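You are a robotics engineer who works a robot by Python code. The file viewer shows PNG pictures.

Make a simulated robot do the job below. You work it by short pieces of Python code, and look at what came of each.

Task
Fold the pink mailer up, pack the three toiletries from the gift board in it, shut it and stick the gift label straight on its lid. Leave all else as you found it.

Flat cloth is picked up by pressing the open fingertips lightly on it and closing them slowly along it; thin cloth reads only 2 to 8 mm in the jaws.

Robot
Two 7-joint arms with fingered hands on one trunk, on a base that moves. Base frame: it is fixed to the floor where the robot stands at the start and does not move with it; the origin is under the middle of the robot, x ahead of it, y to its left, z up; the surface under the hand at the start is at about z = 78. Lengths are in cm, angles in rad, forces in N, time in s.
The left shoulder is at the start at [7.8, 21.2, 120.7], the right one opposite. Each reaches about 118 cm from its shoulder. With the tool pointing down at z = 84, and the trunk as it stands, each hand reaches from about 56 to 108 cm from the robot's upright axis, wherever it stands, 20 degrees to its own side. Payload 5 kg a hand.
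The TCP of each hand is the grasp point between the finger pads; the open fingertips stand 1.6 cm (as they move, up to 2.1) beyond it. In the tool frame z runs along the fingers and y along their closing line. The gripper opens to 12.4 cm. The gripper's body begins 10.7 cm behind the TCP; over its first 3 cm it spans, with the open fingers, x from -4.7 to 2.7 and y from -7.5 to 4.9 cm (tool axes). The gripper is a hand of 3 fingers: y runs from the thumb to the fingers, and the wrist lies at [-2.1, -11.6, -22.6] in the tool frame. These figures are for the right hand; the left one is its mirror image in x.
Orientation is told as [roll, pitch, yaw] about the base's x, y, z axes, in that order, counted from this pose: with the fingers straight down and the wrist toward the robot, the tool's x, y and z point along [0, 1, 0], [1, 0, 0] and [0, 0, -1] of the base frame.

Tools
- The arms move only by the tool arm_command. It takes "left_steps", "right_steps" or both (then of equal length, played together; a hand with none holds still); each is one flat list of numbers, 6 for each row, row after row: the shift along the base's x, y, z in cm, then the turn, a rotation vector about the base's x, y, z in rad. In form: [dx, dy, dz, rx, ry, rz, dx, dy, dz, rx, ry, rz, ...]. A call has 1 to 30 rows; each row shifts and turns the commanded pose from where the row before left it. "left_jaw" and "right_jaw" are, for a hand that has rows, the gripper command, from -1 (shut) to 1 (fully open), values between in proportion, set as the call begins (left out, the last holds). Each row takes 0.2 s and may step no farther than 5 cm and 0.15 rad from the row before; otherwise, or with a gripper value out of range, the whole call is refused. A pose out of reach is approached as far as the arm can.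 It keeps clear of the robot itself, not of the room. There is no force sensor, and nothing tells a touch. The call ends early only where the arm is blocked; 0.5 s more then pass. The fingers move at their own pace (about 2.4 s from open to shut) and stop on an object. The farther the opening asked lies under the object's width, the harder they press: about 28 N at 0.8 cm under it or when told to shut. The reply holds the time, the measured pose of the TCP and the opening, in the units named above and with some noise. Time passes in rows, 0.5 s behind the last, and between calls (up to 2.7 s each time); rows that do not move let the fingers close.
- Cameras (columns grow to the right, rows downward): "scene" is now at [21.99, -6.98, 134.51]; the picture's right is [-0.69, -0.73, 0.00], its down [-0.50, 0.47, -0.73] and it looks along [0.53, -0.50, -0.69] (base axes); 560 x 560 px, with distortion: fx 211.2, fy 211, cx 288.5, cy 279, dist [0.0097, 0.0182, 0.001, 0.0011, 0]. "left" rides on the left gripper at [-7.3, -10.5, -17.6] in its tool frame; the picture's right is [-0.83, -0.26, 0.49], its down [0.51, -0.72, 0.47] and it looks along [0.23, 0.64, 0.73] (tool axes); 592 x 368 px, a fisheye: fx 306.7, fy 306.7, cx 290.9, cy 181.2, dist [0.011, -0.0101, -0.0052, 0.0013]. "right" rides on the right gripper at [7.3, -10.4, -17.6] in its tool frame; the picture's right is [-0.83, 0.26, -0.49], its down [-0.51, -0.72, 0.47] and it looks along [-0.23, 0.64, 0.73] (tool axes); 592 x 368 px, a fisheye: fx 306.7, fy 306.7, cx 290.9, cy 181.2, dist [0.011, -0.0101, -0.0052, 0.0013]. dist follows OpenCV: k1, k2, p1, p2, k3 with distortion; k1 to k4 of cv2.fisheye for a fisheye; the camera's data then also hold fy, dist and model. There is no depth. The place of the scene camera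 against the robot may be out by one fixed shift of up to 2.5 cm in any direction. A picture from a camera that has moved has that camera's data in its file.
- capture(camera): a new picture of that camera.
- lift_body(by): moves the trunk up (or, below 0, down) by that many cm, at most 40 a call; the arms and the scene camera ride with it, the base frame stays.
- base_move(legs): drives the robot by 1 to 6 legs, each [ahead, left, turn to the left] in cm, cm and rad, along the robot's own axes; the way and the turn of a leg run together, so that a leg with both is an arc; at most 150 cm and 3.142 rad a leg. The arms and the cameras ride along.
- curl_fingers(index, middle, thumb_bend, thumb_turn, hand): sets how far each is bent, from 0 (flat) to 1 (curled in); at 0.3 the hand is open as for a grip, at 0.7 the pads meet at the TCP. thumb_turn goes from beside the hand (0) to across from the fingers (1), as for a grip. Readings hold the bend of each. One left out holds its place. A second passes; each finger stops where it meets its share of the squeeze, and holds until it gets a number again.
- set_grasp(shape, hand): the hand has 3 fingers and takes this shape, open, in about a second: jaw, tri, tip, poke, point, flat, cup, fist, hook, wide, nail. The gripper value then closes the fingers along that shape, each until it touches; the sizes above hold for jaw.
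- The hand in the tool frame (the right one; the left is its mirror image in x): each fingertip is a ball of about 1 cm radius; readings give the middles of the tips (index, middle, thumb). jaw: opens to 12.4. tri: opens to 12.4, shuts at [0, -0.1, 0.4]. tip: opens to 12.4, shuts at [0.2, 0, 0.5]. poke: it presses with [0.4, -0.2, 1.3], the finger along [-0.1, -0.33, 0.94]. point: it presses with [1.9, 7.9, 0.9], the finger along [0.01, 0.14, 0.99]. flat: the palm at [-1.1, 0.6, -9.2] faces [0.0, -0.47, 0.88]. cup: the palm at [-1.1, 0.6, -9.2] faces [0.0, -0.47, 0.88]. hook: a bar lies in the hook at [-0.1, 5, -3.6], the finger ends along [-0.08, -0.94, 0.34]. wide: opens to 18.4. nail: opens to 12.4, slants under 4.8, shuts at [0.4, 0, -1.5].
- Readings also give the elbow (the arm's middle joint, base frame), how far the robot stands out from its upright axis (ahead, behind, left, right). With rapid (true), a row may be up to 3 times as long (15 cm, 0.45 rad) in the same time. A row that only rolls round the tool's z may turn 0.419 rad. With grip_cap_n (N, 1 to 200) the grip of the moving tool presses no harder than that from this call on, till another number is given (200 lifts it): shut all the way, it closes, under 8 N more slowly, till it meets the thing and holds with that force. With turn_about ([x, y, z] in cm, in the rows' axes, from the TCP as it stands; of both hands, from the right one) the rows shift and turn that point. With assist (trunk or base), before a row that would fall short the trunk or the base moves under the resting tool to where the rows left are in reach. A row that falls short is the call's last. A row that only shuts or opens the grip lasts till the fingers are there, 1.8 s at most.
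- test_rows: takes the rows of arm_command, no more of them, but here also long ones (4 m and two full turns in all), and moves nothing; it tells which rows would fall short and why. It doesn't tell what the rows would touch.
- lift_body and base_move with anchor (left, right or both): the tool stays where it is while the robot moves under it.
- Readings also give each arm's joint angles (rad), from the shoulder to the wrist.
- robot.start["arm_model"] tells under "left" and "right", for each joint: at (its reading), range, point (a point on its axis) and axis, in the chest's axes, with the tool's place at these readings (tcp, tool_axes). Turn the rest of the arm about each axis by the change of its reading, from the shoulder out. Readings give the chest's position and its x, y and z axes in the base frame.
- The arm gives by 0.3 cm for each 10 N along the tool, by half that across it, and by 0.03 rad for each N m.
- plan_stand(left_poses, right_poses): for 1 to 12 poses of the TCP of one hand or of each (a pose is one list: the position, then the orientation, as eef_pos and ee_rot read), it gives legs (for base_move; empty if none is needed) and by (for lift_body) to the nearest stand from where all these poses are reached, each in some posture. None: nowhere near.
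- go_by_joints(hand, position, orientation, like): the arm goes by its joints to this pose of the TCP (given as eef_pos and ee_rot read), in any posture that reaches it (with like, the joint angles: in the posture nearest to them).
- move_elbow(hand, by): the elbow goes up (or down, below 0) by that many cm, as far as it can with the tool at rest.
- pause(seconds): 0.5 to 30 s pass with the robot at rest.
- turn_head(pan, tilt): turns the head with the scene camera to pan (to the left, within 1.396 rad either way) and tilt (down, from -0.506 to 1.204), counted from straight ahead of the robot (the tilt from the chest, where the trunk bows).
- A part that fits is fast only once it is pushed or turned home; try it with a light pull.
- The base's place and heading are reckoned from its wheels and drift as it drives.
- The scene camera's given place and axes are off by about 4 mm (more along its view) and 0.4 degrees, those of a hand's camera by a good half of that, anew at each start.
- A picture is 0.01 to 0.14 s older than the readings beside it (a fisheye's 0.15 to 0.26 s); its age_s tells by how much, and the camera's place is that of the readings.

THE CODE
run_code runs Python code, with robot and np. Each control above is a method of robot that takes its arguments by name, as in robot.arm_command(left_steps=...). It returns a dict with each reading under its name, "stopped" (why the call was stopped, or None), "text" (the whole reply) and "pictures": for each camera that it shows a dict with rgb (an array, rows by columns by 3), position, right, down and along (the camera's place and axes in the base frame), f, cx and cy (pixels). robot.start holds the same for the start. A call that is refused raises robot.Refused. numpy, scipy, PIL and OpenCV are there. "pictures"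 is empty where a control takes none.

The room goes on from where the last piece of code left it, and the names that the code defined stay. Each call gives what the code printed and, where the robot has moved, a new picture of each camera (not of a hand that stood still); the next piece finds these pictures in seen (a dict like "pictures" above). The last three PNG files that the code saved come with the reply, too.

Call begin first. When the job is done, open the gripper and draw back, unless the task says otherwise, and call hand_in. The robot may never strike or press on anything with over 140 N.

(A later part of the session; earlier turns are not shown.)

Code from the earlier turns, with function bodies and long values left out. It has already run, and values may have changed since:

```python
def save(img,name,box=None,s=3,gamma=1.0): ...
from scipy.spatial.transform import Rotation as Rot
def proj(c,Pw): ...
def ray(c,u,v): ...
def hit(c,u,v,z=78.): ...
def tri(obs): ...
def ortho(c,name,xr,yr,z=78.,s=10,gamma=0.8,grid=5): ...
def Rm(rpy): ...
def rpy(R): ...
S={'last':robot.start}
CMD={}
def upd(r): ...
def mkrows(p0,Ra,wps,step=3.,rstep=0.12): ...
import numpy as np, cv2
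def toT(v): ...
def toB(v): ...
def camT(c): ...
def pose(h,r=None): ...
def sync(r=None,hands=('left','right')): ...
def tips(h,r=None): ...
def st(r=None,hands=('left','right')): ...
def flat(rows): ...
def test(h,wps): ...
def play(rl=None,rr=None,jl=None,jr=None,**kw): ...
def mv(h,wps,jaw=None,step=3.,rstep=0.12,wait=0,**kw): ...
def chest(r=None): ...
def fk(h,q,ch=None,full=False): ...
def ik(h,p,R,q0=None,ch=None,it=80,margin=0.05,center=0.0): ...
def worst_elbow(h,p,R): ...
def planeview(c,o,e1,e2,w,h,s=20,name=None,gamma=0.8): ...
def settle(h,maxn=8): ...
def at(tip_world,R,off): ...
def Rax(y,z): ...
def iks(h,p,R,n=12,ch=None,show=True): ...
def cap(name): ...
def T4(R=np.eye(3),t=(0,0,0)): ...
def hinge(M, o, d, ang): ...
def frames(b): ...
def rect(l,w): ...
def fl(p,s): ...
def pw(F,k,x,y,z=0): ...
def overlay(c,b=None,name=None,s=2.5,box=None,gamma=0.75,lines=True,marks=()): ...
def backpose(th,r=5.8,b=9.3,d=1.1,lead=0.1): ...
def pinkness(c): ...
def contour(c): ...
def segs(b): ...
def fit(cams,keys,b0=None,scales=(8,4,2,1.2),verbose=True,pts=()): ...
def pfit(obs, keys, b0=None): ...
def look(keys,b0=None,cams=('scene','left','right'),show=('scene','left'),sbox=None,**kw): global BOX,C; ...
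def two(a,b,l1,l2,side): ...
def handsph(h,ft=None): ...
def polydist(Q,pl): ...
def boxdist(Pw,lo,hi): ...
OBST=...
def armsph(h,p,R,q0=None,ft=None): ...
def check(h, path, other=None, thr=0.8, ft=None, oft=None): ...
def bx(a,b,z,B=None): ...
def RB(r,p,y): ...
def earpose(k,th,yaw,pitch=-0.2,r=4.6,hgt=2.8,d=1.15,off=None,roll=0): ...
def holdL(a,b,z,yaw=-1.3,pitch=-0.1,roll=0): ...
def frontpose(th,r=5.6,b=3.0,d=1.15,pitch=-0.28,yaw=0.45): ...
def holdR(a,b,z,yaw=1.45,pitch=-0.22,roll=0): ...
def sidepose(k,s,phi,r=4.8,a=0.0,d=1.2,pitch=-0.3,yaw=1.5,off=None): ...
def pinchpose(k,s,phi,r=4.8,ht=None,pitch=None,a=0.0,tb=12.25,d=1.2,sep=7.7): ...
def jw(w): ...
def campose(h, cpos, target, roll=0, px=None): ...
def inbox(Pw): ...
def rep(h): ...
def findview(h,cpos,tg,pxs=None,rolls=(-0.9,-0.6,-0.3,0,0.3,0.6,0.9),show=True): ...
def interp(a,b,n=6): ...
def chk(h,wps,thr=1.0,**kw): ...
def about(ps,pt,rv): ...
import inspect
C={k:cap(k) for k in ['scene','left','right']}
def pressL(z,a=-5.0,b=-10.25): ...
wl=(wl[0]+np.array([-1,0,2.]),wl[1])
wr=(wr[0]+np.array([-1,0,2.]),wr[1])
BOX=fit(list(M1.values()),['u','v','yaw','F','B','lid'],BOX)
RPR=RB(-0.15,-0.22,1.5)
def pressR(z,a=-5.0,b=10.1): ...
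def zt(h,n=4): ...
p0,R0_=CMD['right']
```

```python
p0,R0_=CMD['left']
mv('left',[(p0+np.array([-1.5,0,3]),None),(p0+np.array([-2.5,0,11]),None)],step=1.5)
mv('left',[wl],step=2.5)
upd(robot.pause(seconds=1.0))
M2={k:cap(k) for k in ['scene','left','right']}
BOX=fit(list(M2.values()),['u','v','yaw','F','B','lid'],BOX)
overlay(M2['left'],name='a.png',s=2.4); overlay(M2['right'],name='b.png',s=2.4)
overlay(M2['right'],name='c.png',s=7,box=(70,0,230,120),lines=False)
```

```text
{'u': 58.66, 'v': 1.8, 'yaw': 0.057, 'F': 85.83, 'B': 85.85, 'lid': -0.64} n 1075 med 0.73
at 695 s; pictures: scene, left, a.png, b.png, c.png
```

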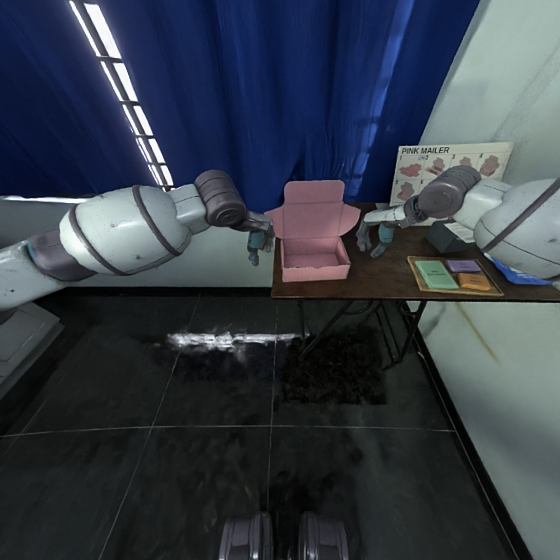

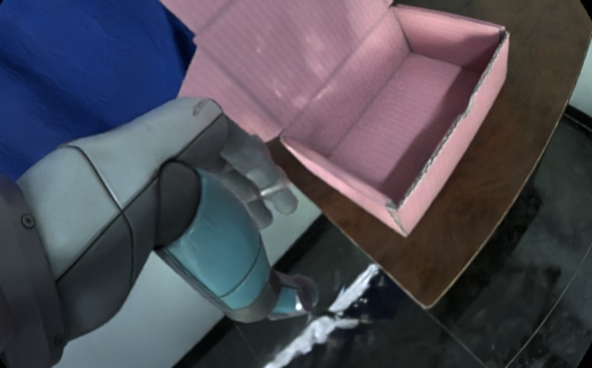

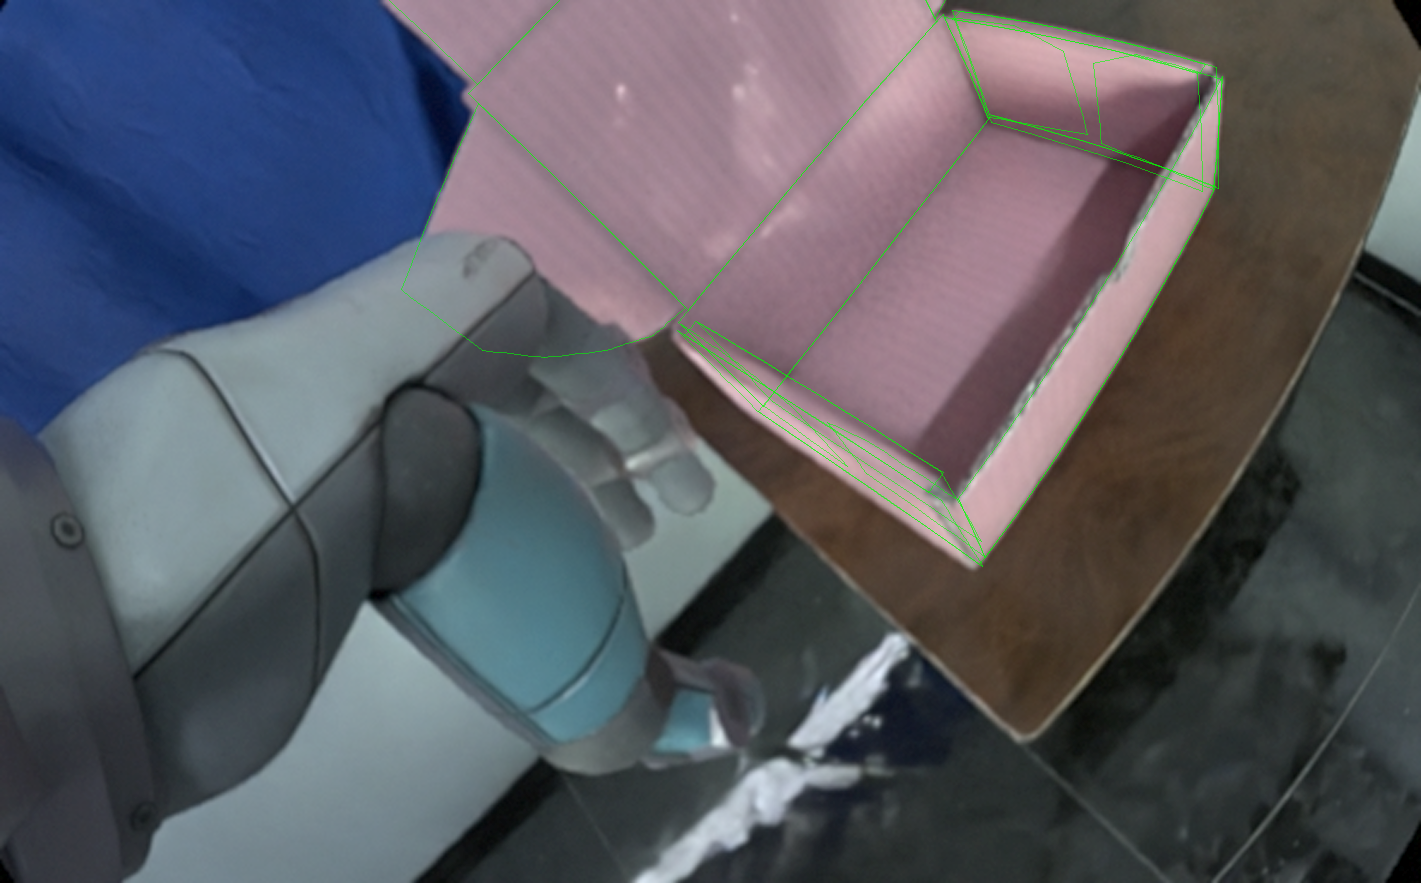

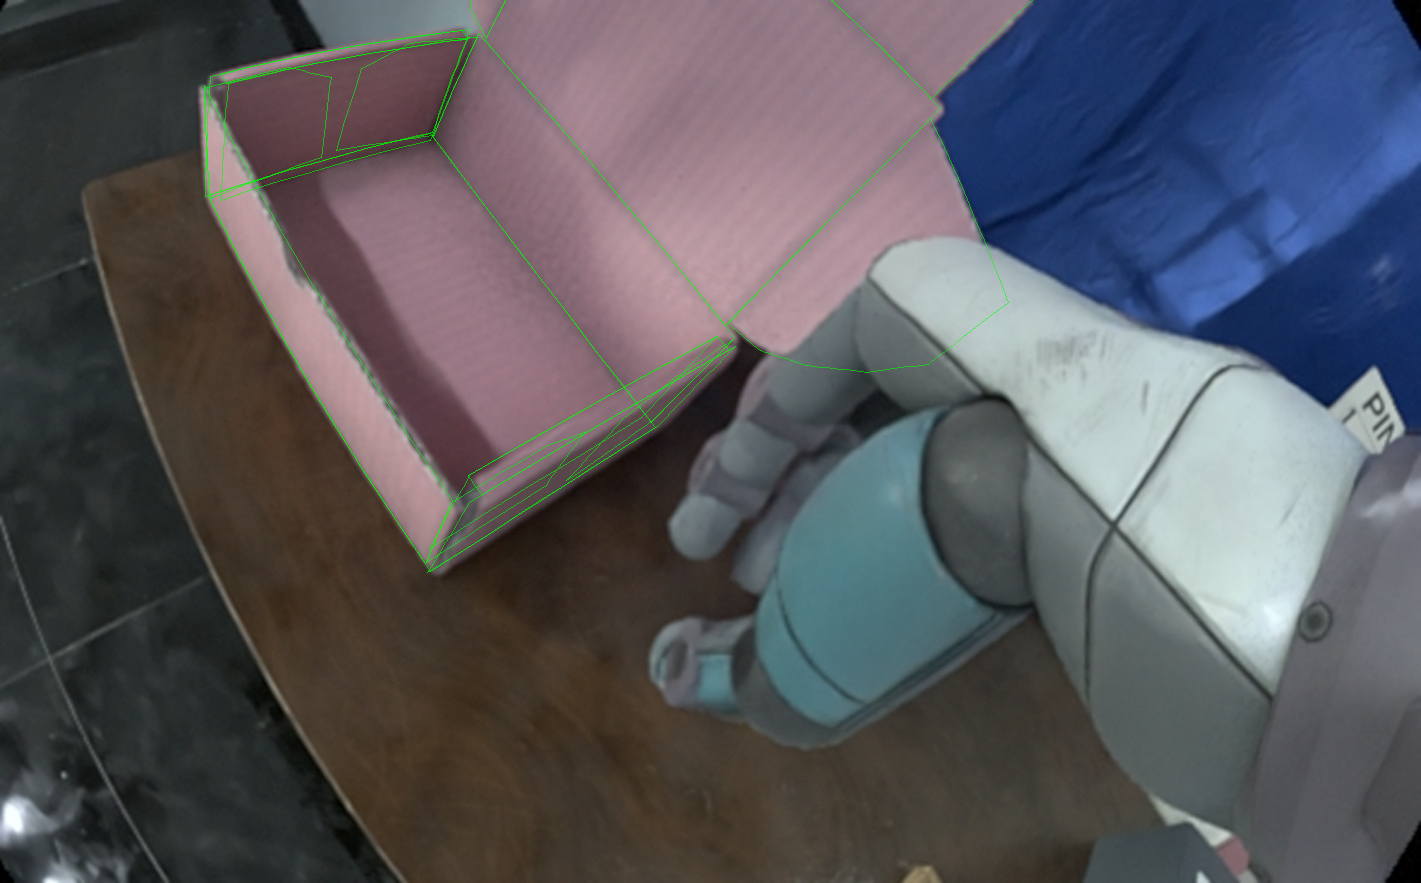

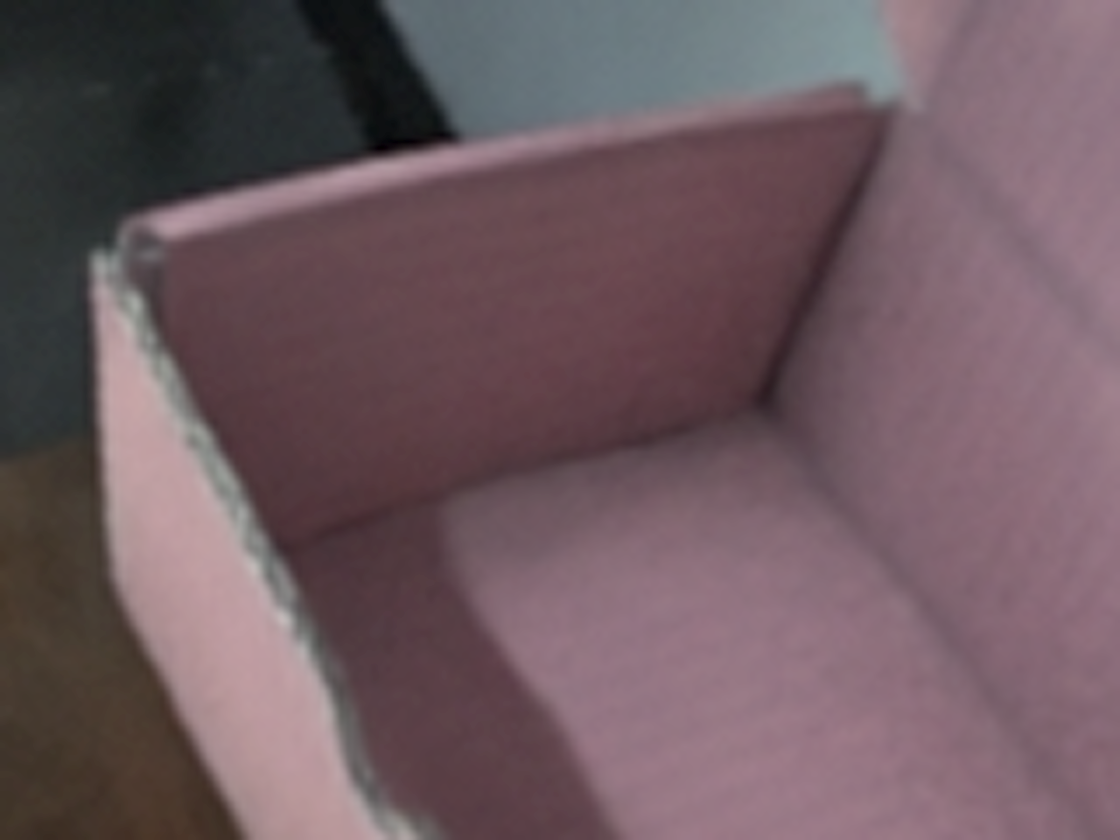

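```python
tg=np.array([53,-46,79.5])
for cp in ([40,-45,104],[42,-32,100],[50,-44,106]):
    print(cp)
    v=findview('right',np.array(cp,float),tg)
    for i in range(3):
        print('   ',i,np.round(v[i][4][0],1),worst_elbow('right',*v[i][4]))
```

```text
[40, -45, 104]
0 0.4 4.8 (170, 300) -0.9 [ -4.97 -50.97  12.58] [-0.1  -0.27  0.3 ]
1 0.58 6.6 (100, 250) -0.9 [ -6.01 -56.36  14.76] [-0.32 -0.27  0.18]
2 0.62 5.7 (170, 300) -0.6 [ -6.42 -53.22  11.97] [ 0.04 -0.3  -0.01]
3 0.69 4.5 (200, 60) -0.9 [-17.04 -59.77   9.93] [-0.43  0.38  0.01]
    0 [ 56.6 -49.4  90.7] (np.float64(-56.5), np.float64(69.6))
    1 [ 55.9 -54.8  92.9] (np.float64(-56.8), np.float64(67.1))
    2 [ 55.3 -51.7  90.1] (np.float64(-56.9), np.float64(68.2))
[42, -32, 100]
0 1.19 7.5 (170, 300) -0.9 [ -9.96 -50.51  12.7 ] [-0.19 -0.48 -0.5 ]
1 1.38 5.6 (200, 60) -0.9 [-24.11 -48.28   7.7 ] [-0.45  0.16 -0.82]
2 1.38 9.6 (100, 250) -0.9 [-14.91 -52.99  14.76] [-0.38 -0.49 -0.63]
3 1.45 6.6 (170, 300) -0.6 [-12.51 -51.09  11.85] [ 0.02 -0.53 -0.83]
    0 [ 51.6 -49.2  90.8] (np.float64(-56.5), np.float64(56.3))
    1 [ 37.3 -47.8  85.8] (np.float64(-56.0), np.float64(57.8))
    2 [ 46.8 -52.   92.9] (np.float64(-56.4), np.float64(54.5))
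[50, -44, 106]
0 0.76 2.4 (170, 300) -0.9 [ -4.14 -54.45   9.55] [ 0.03  0.06 -0.23]
1 0.89 5.4 (100, 250) -0.9 [ -7.06 -59.1   11.7 ] [-0.23  0.07 -0.34]
2 1.05 7.4 (100, 120) -0.9 [-13.76 -60.65  12.8 ] [-0.49  0.38 -0.44]
3 1.06 4.7 (170, 300) -0.6 [ -6.62 -55.61   9.38] [ 0.07  0.05 -0.52]
    0 [ 57.6 -52.8  87.7] (np.float64(-54.8), np.float64(74.1))
    1 [ 55.  -57.6  89.8] (np.float64(-55.0), np.float64(72.6))
    2 [ 48.4 -59.5  90.9] (np.float64(-54.1), np.float64(74.1))
at 695 s; pictures: none, as the robot has not moved
```

```python
views=[]
for cp,px,roll in [([40,-44,105],(130,220),-0.9),([52,-46,108],(130,220),-1.3),([44,-30,103],(130,220),-1.5)]:
    w=campose('right',np.array(cp,float),tg,roll,px); views.append(w)
    print(np.round(w[0],1),np.round(rpy(w[1]),2),worst_elbow('right',*w)); chk('right',[w],thr=2)
```

```text
[ 53.4 -54.7  91.6] [-0.29 -0.12  0.11] (np.float64(-56.8), np.float64(66.7))
  clear:  | q [ 1.48  1.47 -1.1   1.68  1.06 -0.73  0.23]
[ 62.5 -51.1  89.7] [-0.19  0.31  0.67] (np.float64(-49.9), np.float64(82.1))
  clear: idxtip/disp -0.1@5, midtip/disp 0.3@4, idx/disp 0.9@5, mid/disp 1.2@4 | q [ 1.75  1.04 -1.13  1.1   1.44 -1.26 -0.75]
[ 51.1 -48.8  94.8] [-0.66 -0.11 -0.24] (np.float64(-55.1), np.float64(58.8))
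  clear:  | q [ 1.6   1.32 -1.19  1.92  0.45 -1.45  0.71]
at 695 s; pictures: none, as the robot has not moved
```

```python
views[1]=(views[1][0]+np.array([-1,0,4.]),views[1][1])
TV=[]
mv('right',[(np.array([54,-25,95.]),None)],step=3)
for w in views:
    mv('right',[w],step=3); upd(robot.pause(seconds=1.0)); TV.append(cap('right'))
for c,n in zip(TV,'abc'): overlay(c,name=n+'.png',s=3,box=(0,0,400,368),lines=False)
```

```text
at 705 s; pictures: scene, right, a.png, b.png, c.png
```

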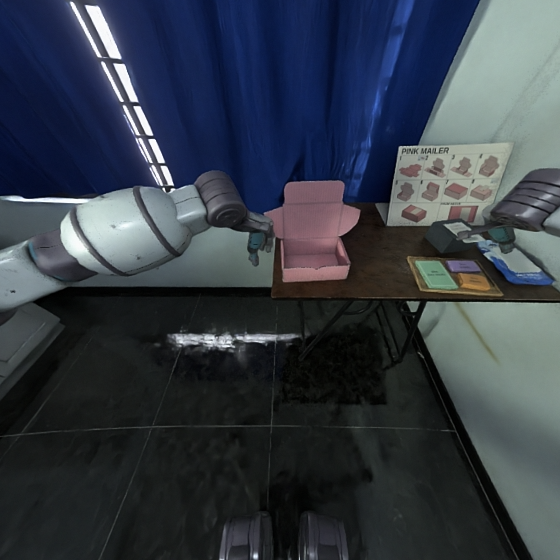

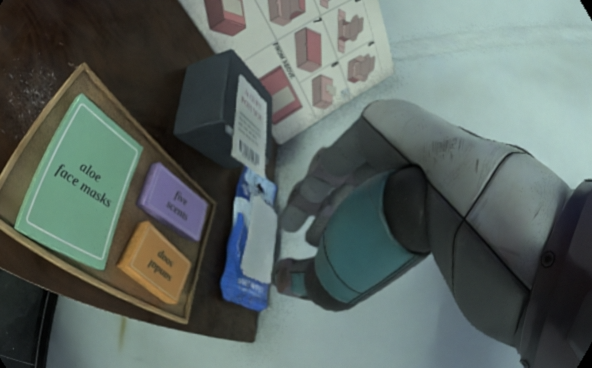

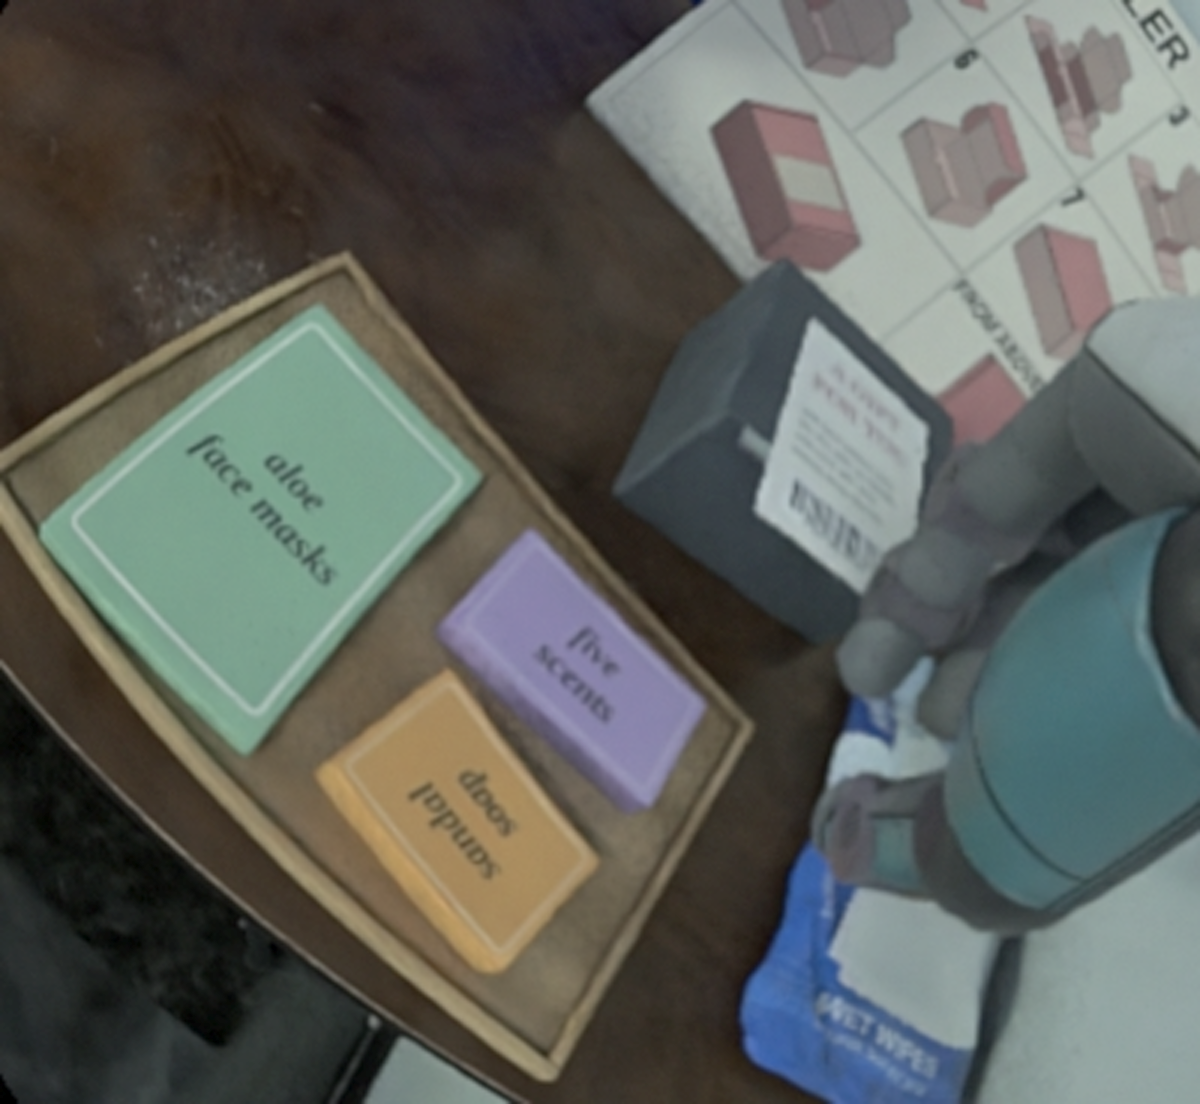

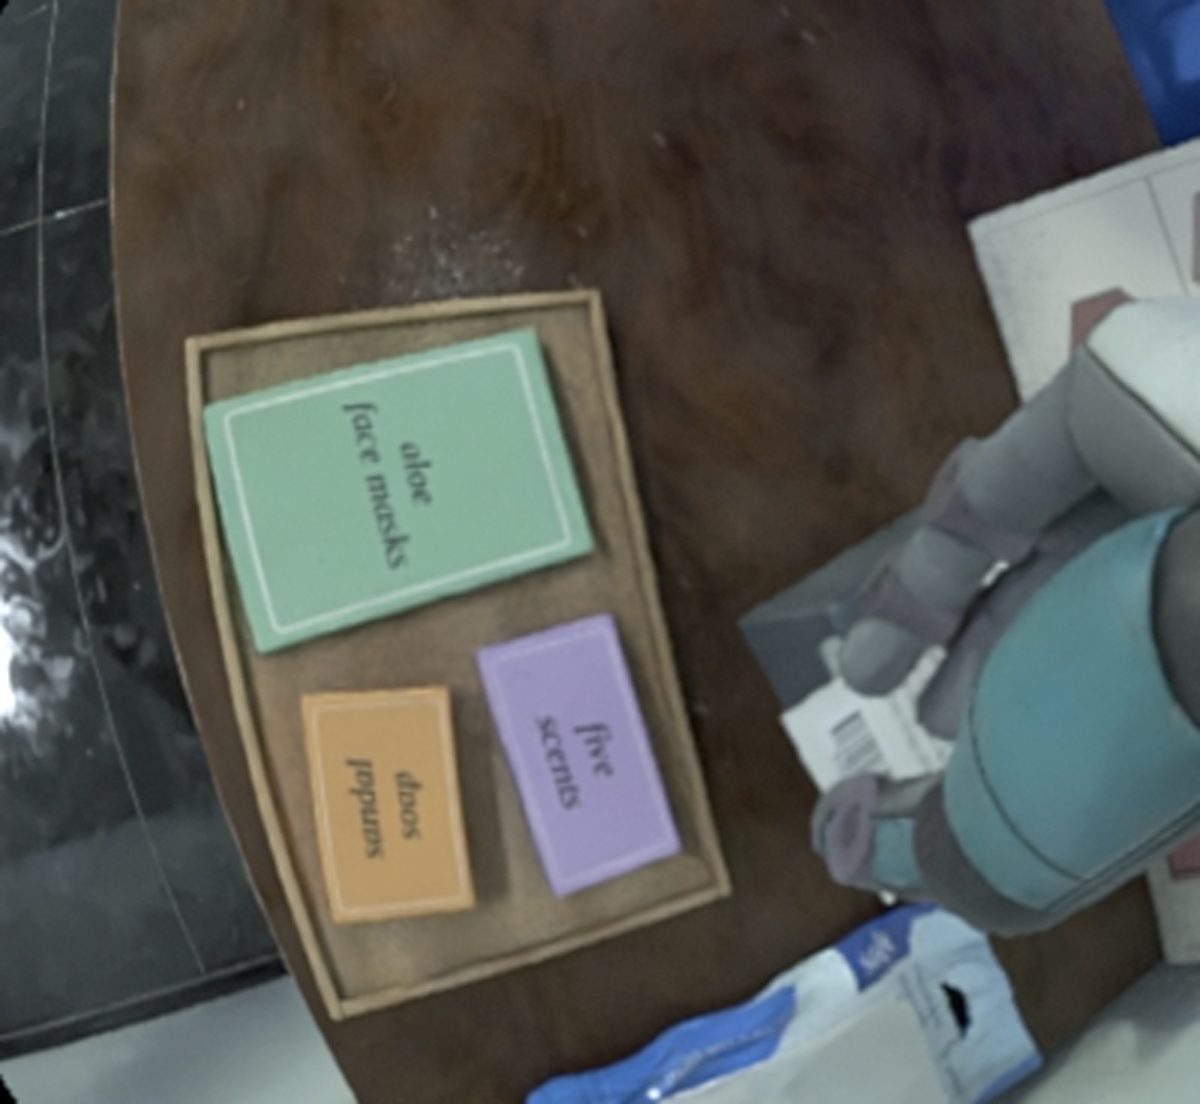

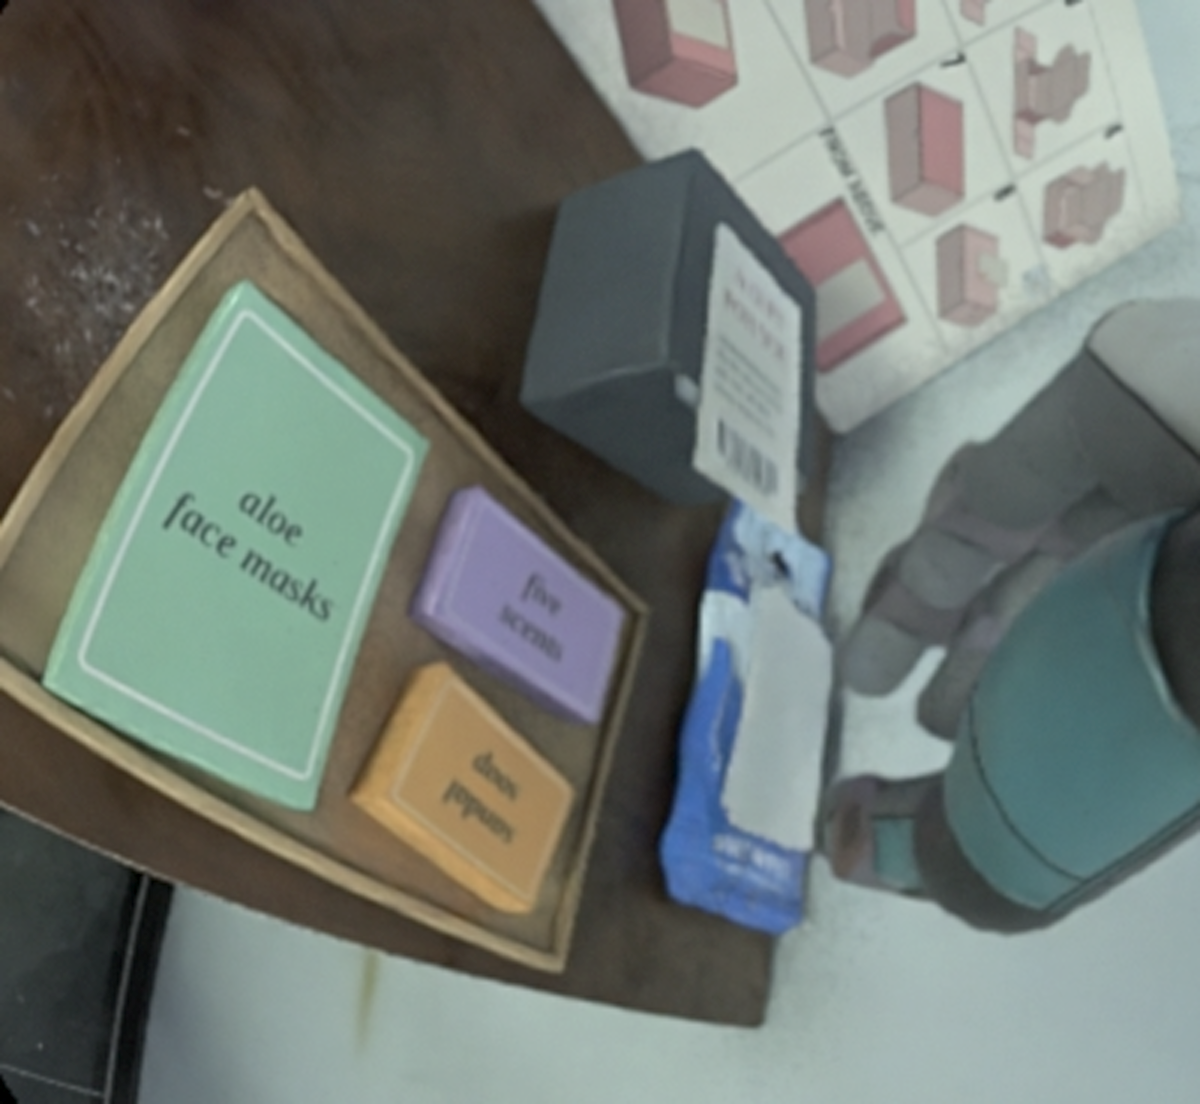

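```python
def T3(name,*pts):
    p,e=tri([(c,q[0]/3,q[1]/3) for c,q in zip(TV,pts) if q is not None]); print(name,np.round(p,2),np.round(np.abs(e).max(),1)); return p
g=[T3('g BL',(314,325),(518,344),(245,313)),T3('g BR',(466,480),(569,541),(413,450)),T3('g FR',(255,716),(278,632),(305,778)),T3('g FL',(73,521),(225,417),(81,665))]
T3('go BL',(320,306),(532,328),(247,282));T3('go BR',(483,478),(594,551),(430,442))
pp=[T3('p BL',(531,530),(610,614),(479,487)),T3('p BR',(706,707),(681,849),(623,615)),T3('p FR',(655,795),(563,893),(601,712)),T3('p FL',(452,617),(478,651),(440,605))]
oo=[T3('o BL',(448,670),(447,687),(447,668)),T3('o BR',(600,860),(474,906),(574,795)),T3('o FR',(507,962),(338,920),(532,905)),T3('o FL',(335,765),(305,693),(385,795))]
T3('rim BL',(347,252),(598,290),(252,187));T3('rim BR',(753,725),(731,893),(651,608));T3('rim FR',(551,1082),(336,1021),(562,972))
T3('o FL bottom',(316,772),None,(353,797)); T3('p FL bottom',(437,628),None,(413,613)); T3('g FL bottom',(40,531),None,(44,682))
T3('lab FL',(755,508),(781,716),(695,465));T3('lab BL',(812,318),None,(720,226));T3('disp FL',(615,492),(741,622),(523,402))
```

```text
g BL [ 59.29 -36.3   79.54] 2.0
g BR [ 59.32 -43.75  79.68] 1.5
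g FR [ 48.39 -43.82  79.51] 1.4
g FL [ 48.33 -36.38  79.65] 2.0
go BL [ 59.99 -35.83  79.62] 1.6
go BR [ 60.08 -44.27  79.56] 0.6
p BL [ 59.83 -46.66  79.8 ] 1.3
p BR [ 59.46 -55.64  79.77] 1.3
p FR [ 54.88 -55.23  80.12] 0.6
p FL [ 54.93 -46.41  80.14] 0.9
o BL [ 53.36 -47.28  80.24] 1.6
o BR [ 51.59 -54.5   80.22] 2.2
o FR [ 47.09 -53.29  80.31] 1.2
o FL [ 48.7  -46.15  80.32] 2.8
rim BL [ 63.29 -34.41  78.74] 0.9
rim BR [ 61.05 -58.27  78.95] 0.3
rim FR [ 45.13 -57.04  78.72] 1.1
o FL bottom [ 48.55 -46.16  78.81] 0.7
p FL bottom [ 54.87 -46.42  78.88] 0.5
g FL bottom [ 47.54 -35.79  79.07] 0.9
lab FL [ 62.54 -51.21  85.46] 1.0
lab BL [ 73.13 -48.93  85.71] 0.6
disp FL [ 65.41 -48.5   78.22] 0.6
at 705 s; pictures: none, as the robot has not moved
```

```python
def FT(w,h='right'):
    sg=1 if h=='right' else -1; s=w/2+1.0
    return np.array([[0.85*sg,s,0.47],[-1.58*sg,s,0.5],[0,-s-0.05,0.35]])
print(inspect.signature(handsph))
nm,c,r=handsph('right',FT(8.5)) if len(inspect.signature(handsph).parameters)>1 else handsph('right')
for a_,b_,c_ in zip(nm,c,r): print(a_,np.round(b_,1),c_)
for a in (0.3,1.0):
  for b in (3.6,-3.8):
    print('place',a,b); check('right',[((bx(a,b,1.9),RB(0,0,np.pi/2)),BOX)],thr=1.5,ft=FT(5.6))
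for a,z,p in [(-0.3,3.8,0),(-0.3,4.8,0),(0,4.3,-0.1),(0,4.3,0.1)]:
    print('green',a,z,p); check('right',[((bx(a,0,z),RB(0,p,0)),BOX)],thr=1.5,ft=FT(9.0))
```

```text
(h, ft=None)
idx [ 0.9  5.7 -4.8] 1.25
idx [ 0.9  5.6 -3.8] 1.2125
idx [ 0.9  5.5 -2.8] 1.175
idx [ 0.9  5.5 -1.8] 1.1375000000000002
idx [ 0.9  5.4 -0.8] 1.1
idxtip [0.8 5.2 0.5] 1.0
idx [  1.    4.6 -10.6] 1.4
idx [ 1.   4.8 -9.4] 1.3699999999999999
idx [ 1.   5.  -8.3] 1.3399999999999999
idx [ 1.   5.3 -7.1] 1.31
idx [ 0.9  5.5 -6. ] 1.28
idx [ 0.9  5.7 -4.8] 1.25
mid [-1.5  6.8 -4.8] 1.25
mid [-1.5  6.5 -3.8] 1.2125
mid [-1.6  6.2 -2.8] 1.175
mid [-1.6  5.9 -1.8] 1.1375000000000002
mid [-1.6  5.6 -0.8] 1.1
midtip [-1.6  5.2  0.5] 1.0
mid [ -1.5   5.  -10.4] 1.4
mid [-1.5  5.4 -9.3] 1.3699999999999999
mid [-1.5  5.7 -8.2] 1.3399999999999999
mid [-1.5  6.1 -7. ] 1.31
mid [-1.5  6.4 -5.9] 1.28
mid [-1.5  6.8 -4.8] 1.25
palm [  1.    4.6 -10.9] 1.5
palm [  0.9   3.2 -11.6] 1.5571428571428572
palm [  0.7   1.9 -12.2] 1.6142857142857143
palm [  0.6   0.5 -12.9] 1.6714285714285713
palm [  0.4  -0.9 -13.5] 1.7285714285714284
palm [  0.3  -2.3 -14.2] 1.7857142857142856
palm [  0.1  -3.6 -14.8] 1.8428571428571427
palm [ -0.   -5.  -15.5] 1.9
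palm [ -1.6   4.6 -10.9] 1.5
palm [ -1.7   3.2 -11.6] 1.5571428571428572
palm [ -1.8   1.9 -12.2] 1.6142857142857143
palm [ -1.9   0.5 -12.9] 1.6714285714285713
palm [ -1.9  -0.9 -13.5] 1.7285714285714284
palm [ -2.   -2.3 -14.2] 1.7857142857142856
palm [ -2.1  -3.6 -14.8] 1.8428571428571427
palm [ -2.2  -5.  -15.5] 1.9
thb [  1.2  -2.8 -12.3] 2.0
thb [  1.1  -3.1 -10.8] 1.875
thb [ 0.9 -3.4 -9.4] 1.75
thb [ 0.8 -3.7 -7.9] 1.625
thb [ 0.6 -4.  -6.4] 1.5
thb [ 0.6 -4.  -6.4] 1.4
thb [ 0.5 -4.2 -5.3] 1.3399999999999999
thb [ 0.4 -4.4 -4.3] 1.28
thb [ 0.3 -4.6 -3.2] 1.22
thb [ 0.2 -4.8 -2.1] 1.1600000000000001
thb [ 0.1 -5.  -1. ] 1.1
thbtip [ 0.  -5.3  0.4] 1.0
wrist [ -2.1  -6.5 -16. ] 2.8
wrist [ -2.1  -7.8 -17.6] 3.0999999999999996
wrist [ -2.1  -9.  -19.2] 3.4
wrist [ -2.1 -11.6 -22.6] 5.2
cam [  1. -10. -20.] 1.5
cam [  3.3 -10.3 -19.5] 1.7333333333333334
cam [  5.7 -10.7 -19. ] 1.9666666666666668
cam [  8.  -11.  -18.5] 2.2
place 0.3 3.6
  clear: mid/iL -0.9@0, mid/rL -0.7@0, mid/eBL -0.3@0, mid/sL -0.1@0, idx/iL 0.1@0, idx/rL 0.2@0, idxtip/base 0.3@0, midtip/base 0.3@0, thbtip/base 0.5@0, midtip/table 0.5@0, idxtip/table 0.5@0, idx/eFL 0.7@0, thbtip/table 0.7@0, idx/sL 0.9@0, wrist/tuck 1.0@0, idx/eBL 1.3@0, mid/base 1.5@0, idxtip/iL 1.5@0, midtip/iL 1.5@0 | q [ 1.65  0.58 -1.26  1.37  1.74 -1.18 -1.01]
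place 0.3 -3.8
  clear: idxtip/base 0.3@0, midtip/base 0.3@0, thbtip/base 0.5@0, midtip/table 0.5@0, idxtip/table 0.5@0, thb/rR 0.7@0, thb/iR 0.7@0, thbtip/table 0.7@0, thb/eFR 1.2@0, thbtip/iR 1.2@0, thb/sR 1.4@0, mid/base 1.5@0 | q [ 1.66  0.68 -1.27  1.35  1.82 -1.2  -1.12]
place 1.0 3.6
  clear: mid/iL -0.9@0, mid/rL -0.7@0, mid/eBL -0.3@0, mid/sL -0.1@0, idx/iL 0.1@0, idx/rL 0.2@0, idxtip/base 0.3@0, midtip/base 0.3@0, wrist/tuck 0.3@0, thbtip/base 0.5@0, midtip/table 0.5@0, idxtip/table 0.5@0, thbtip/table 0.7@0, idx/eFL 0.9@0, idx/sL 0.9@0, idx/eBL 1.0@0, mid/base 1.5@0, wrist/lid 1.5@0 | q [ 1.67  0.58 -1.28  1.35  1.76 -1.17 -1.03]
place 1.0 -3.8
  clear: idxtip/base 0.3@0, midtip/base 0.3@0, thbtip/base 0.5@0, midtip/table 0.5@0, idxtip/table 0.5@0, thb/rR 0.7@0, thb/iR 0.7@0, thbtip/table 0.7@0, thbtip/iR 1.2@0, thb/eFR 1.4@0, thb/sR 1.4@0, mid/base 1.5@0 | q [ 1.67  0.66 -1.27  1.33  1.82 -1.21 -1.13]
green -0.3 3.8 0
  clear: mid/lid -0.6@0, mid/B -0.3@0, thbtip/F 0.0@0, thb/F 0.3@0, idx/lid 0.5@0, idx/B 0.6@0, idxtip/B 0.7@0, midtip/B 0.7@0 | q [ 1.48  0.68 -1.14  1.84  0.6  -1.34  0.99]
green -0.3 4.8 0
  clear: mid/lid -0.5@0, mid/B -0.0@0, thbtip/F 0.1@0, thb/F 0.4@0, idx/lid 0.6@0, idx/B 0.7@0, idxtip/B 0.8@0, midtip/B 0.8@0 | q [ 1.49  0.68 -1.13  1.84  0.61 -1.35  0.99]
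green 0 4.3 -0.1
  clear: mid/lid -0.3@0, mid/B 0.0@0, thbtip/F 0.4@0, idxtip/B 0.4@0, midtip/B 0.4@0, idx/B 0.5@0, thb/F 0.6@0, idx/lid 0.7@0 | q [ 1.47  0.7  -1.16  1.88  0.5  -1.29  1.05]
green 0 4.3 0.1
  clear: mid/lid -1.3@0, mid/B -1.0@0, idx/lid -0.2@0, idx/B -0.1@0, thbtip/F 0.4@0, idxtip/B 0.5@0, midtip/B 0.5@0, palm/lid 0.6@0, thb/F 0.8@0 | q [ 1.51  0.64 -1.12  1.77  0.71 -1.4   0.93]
at 705 s; pictures: none, as the robot has not moved
```

```python
OBST['board']=([44.5,-58.5,78],[63,-33,78.9]); OBST['label']=([61,-59,85],[74,-49,86])
ITEM={'o':dict(c=np.array([50.19,-50.3]),yaw=-0.235,L=7.4,W=4.75,top=80.27),
      'p':dict(c=np.array([57.27,-51.0]),yaw=-0.035,L=8.9,W=4.8,top=79.95),
      'g':dict(c=np.array([53.83,-40.06]),yaw=0.0,L=8.5,W=12.4,top=79.6)}
def ipose(k,z,e1=0,e2=0,yaw=np.pi/2):
    I=ITEM[k]; c,s=np.cos(I['yaw']),np.sin(I['yaw'])
    return np.array([I['c'][0]+c*e1-s*e2,I['c'][1]+s*e1+c*e2,z]),Rm([0,0,I['yaw']+yaw])
def icorners(k):
    I=ITEM[k]; return [ipose(k,I['top'],a*I['W']/2,b*I['L']/2)[0] for a,b in [(1,1),(1,-1),(-1,-1),(-1,1)]]
w=ipose('o',84,0.0,-0.1)
print(worst_elbow('right',*w),worst_elbow('right',*ipose('p',80)))
check('right',[(ipose('o',80.1,0,-0.1),BOX)],thr=2.5,ft=FT(8.1)); check('right',[(ipose('p',80.0,0,0),BOX)],thr=2.5,ft=FT(9.5))
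mv('right',[(np.array([50,-46,92.]),w[1])],jaw=jw(8.1),step=3); settle('right')
mv('right',[w],step=2); upd(robot.pause(seconds=0.7)); st()
c=cap('right'); overlay(c,name='a.png',s=4,box=(150,100,450,368),lines=False,marks=icorners('o')+icorners('p')+icorners('g'))
```

```text
(np.float64(-53.1), np.float64(82.3)) (np.float64(-44.5), np.float64(90.6))
  clear: midtip/board -0.3@0, idxtip/board -0.3@0, thbtip/board -0.2@0, midtip/table 0.6@0, idxtip/table 0.6@0, thbtip/table 0.8@0, mid/board 0.9@0, idx/board 0.9@0, thb/board 1.1@0, mid/table 1.8@0, idx/table 1.8@0, thb/table 2.0@0 | q [ 1.27  1.08 -0.64  1.06  1.82 -1.53 -1.55]
  clear: midtip/board -0.4@0, idxtip/board -0.4@0, thbtip/board -0.2@0, midtip/table 0.5@0, idxtip/table 0.5@0, thbtip/table 0.7@0, mid/board 0.8@0, idx/board 0.9@0, thb/board 1.0@0, mid/table 1.7@0, idx/table 1.8@0, thb/table 1.9@0 | q [ 1.58  0.8  -0.65  0.54  1.55 -1.76 -1.9 ]
left p [54.11 18.97 88.31] rpy [ 0.027  0.04  -0.37 ] w 5.08 err [-0.26 -0.26 -0.01] [ 0.001  0.002 -0.   ] 
   q [1.639, 0.733, -1.216, 1.941, 0.843, -1.304, 0.777] el [ 23.  62. 106.] bend [0.53, 0.54, 0.55, 1.0] 
   tips [[57.12, 16.95, 87.6], [57.91, 19.28, 87.86], [50.66, 20.34, 88.04]]
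right p [ 50.01 -50.31  83.93] rpy [-0.002 -0.003  1.334] w 8.01 err [-0.16  0.08 -0.07] [ 0.002 -0.003 -0.002] 
   q [1.562, 1.197, -1.112, 1.101, 2.073, -1.415, -1.56] el [  6. -53. 112.] bend [0.44, 0.44, 0.44, 1.0] 
   tips [[50.32, -45.22, 83.46], [52.71, -45.89, 83.42], [48.93, -55.26, 83.47]]
at 712 s; pictures: scene, right, a.png
```

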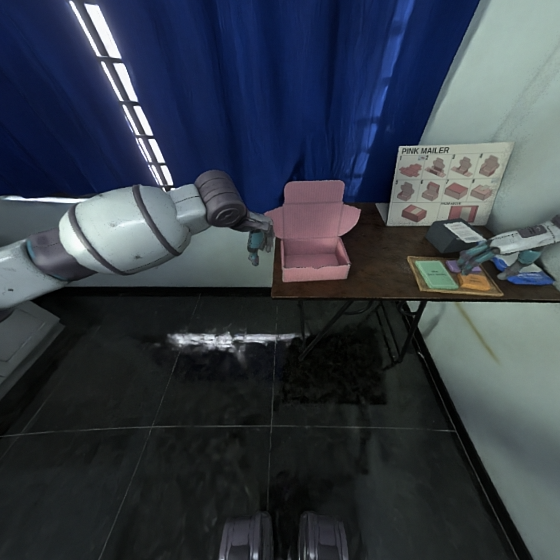

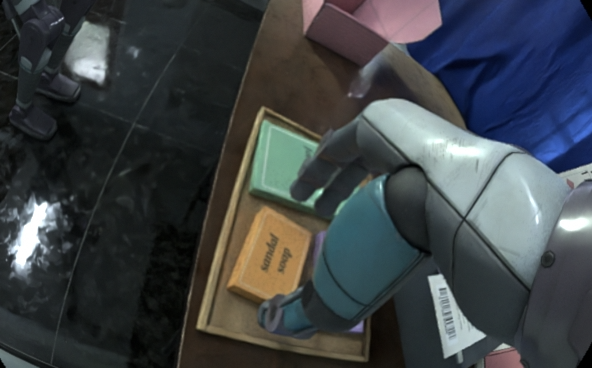

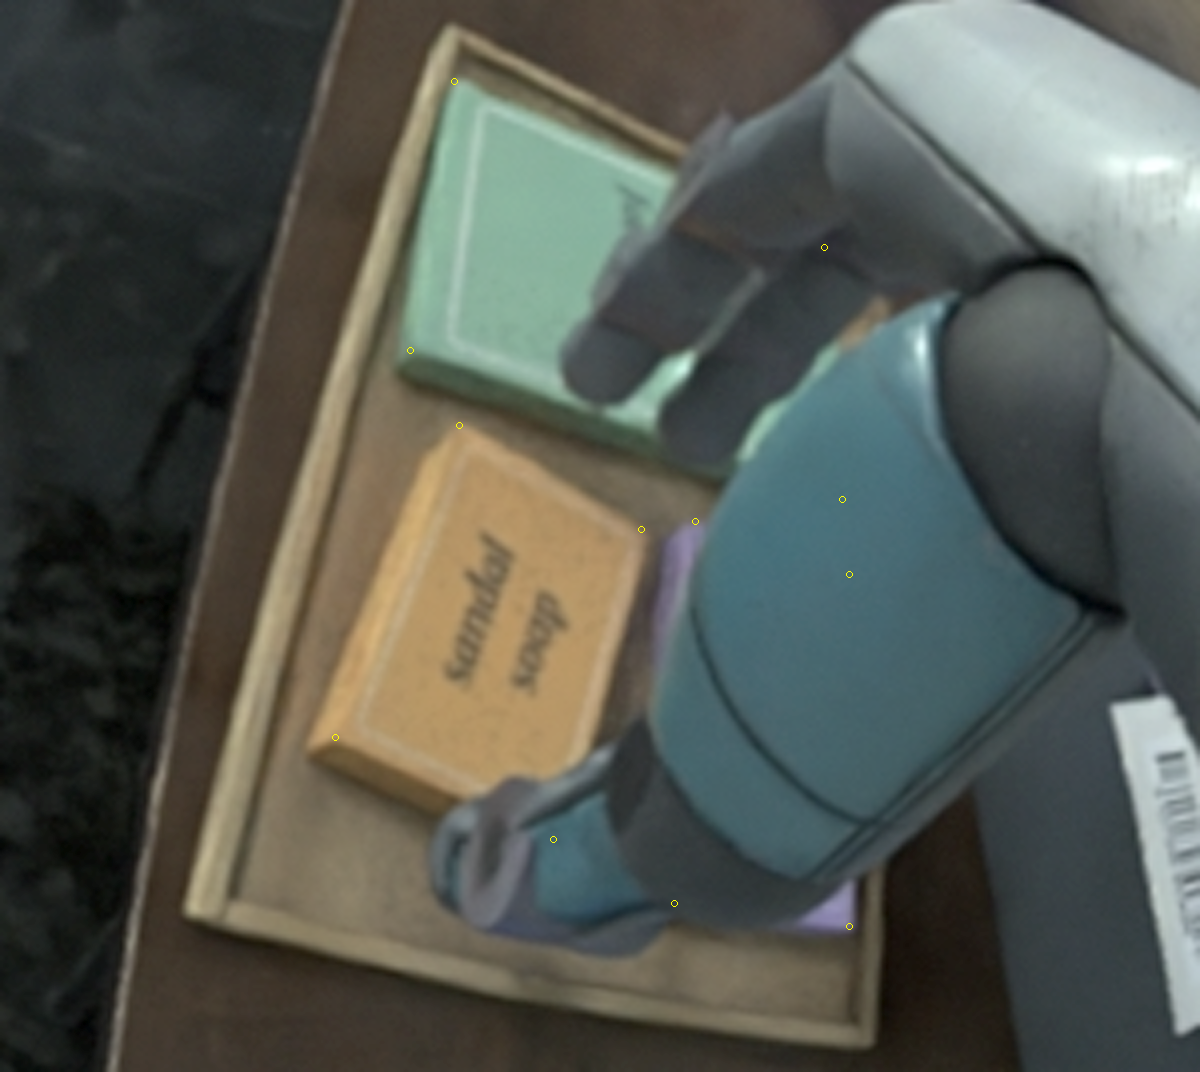

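```python
def repw(h): print(S['last'][h+'_gripper_width'],np.round(tips(h),2).tolist(),np.round(pose(h)[0]-CMD[h][0],2),np.round(Rot.from_matrix(pose(h)[1]@CMD[h][1].T).as_rotvec(),3))
mv('right',[ipose('o',81.2,0.1,-0.2)],step=1); repw('right')
mv('right',[ipose('o',80.05,0.1,-0.2)],step=0.3); repw('right')
mv('right',[tuple(CMD['right'])],jaw=-1,grip_cap_n=12,wait=3); settle('right'); repw('right')
mv('right',[ipose('o',84,0.1,-0.2)],step=0.8); upd(robot.pause(seconds=0.6)); repw('right')
c=cap('right'); overlay(c,name='a.png',s=4,box=(150,100,450,368),lines=False,marks=[p+np.array([0,0,3.95]) for p in icorners('o')])
```

```text
8.01 [[50.32, -45.29, 80.91], [52.71, -45.96, 80.87], [48.93, -55.32, 80.92]] [-0.24  0.14  0.18] [ 0.002 -0.003 -0.002]
8.01 [[50.56, -45.36, 79.63], [53.02, -45.94, 79.73], [49.17, -55.39, 79.62]] [0.01 0.07 0.04] [ 0.004 -0.005 -0.002]
6.96 [[50.36, -45.99, 79.63], [52.87, -46.46, 79.66], [49.11, -54.91, 79.63]] [0.   0.06 0.05] [ 0.001 -0.002 -0.002]
6.93 [[50.53, -45.95, 83.65], [53.04, -46.42, 83.68], [49.27, -54.86, 83.63]] [0.17 0.1  0.11] [ 0.002 -0.003 -0.002]
at 719 s; pictures: scene, right, a.png
```

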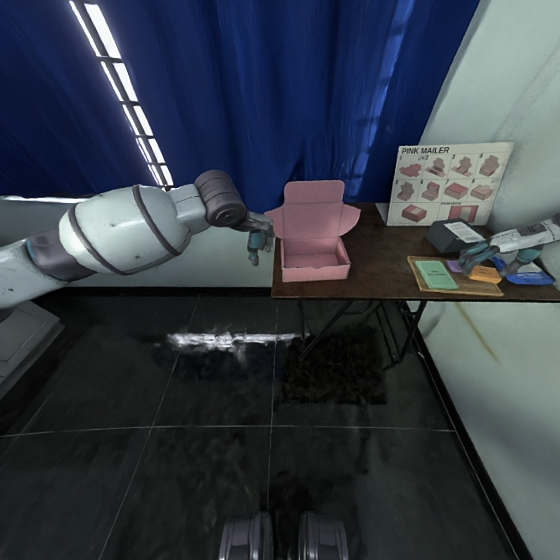

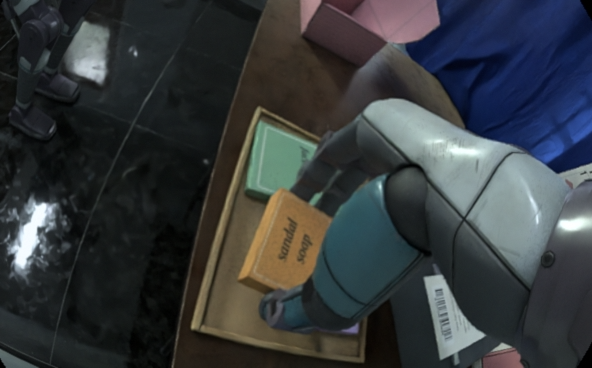

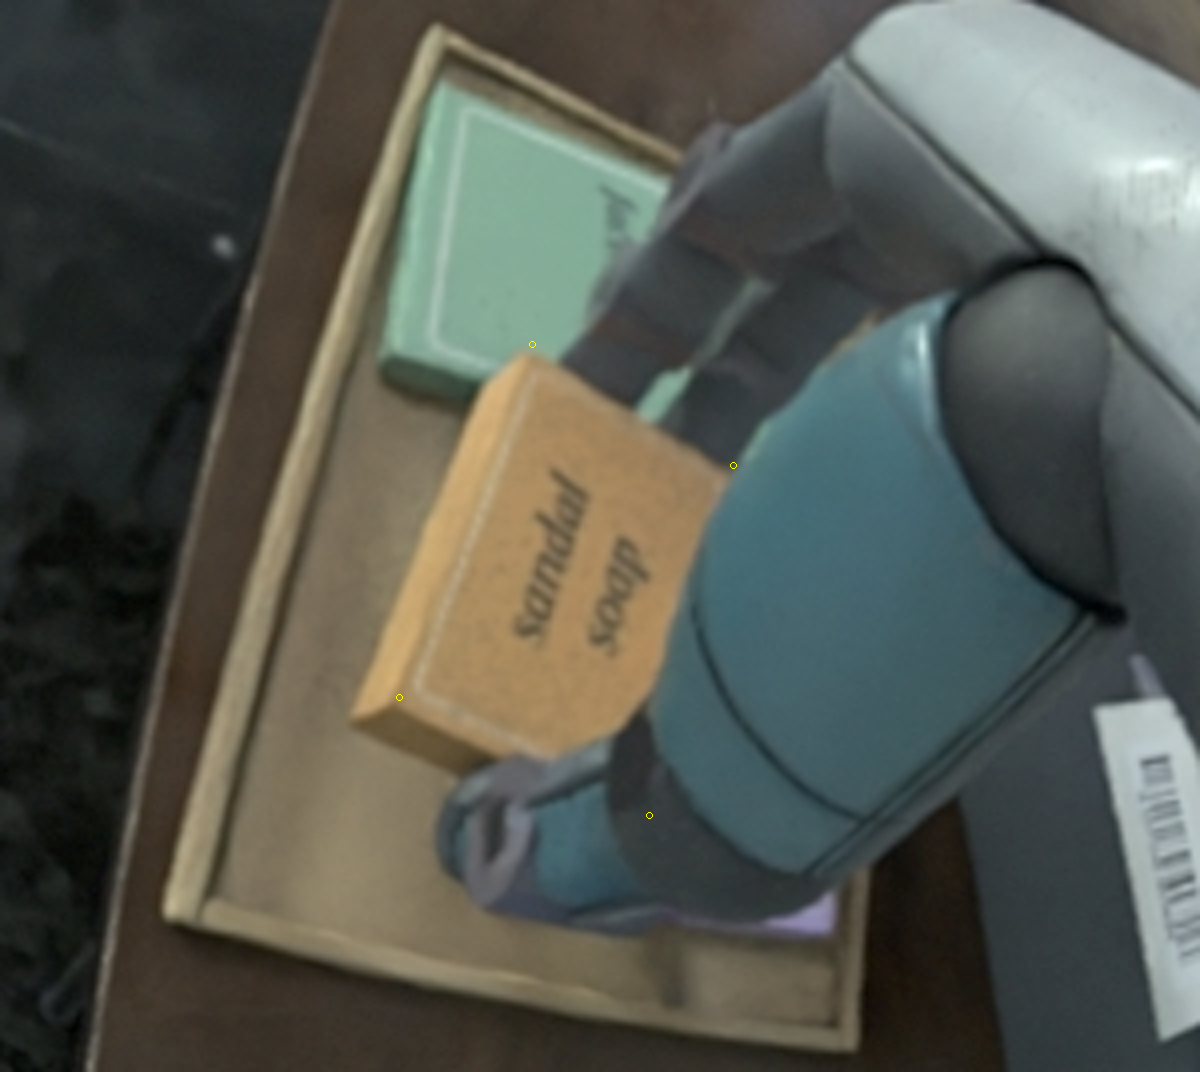

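```python
for rl in (0.2,-0.2):
    R=RB(rl,0,np.pi/2); print(rl,np.round(R@np.array([0,0,-20]),1))
RT=Rot.from_rotvec(np.array([-np.sin(BOX['yaw']),np.cos(BOX['yaw']),0])*-0.2).as_matrix()@RB(0,0,np.pi/2)
print(np.round(RT@np.array([0,0,-20]),1))
path=[(np.array([50.3,-48,92.]),None),(bx(-2,-18,14),RT),(bx(0,-0.5,12),RT),(bx(1.5,-0.5,7),RT),(bx(3.6,-0.5,3.5),RT),(bx(3.6,-0.5,2.45),RT)]
chk('right',path,thr=1.2)
mv('right',path[:3],step=3)
upd(robot.pause(seconds=0.6))
look(['u','v','yaw'],show=('scene','right'))
```

```text
0.2 [ 4.   0.2 19.6]
-0.2 [-4.  -0.2 19.6]
[-4.  -0.2 19.6]
  clear: midtip/B 0.5@35, idxtip/base 0.7@35, mid/B 0.8@35, thbtip/base 0.9@35, idxtip/table 0.9@35, thbtip/table 1.1@35 | q [ 1.65  0.66 -1.25  1.41  1.69 -1.05 -1.12]
{'u': 58.65, 'v': 1.91, 'yaw': 0.062} n 976 med 0.53
at 725 s; pictures: scene, right, a.png, b.png
```

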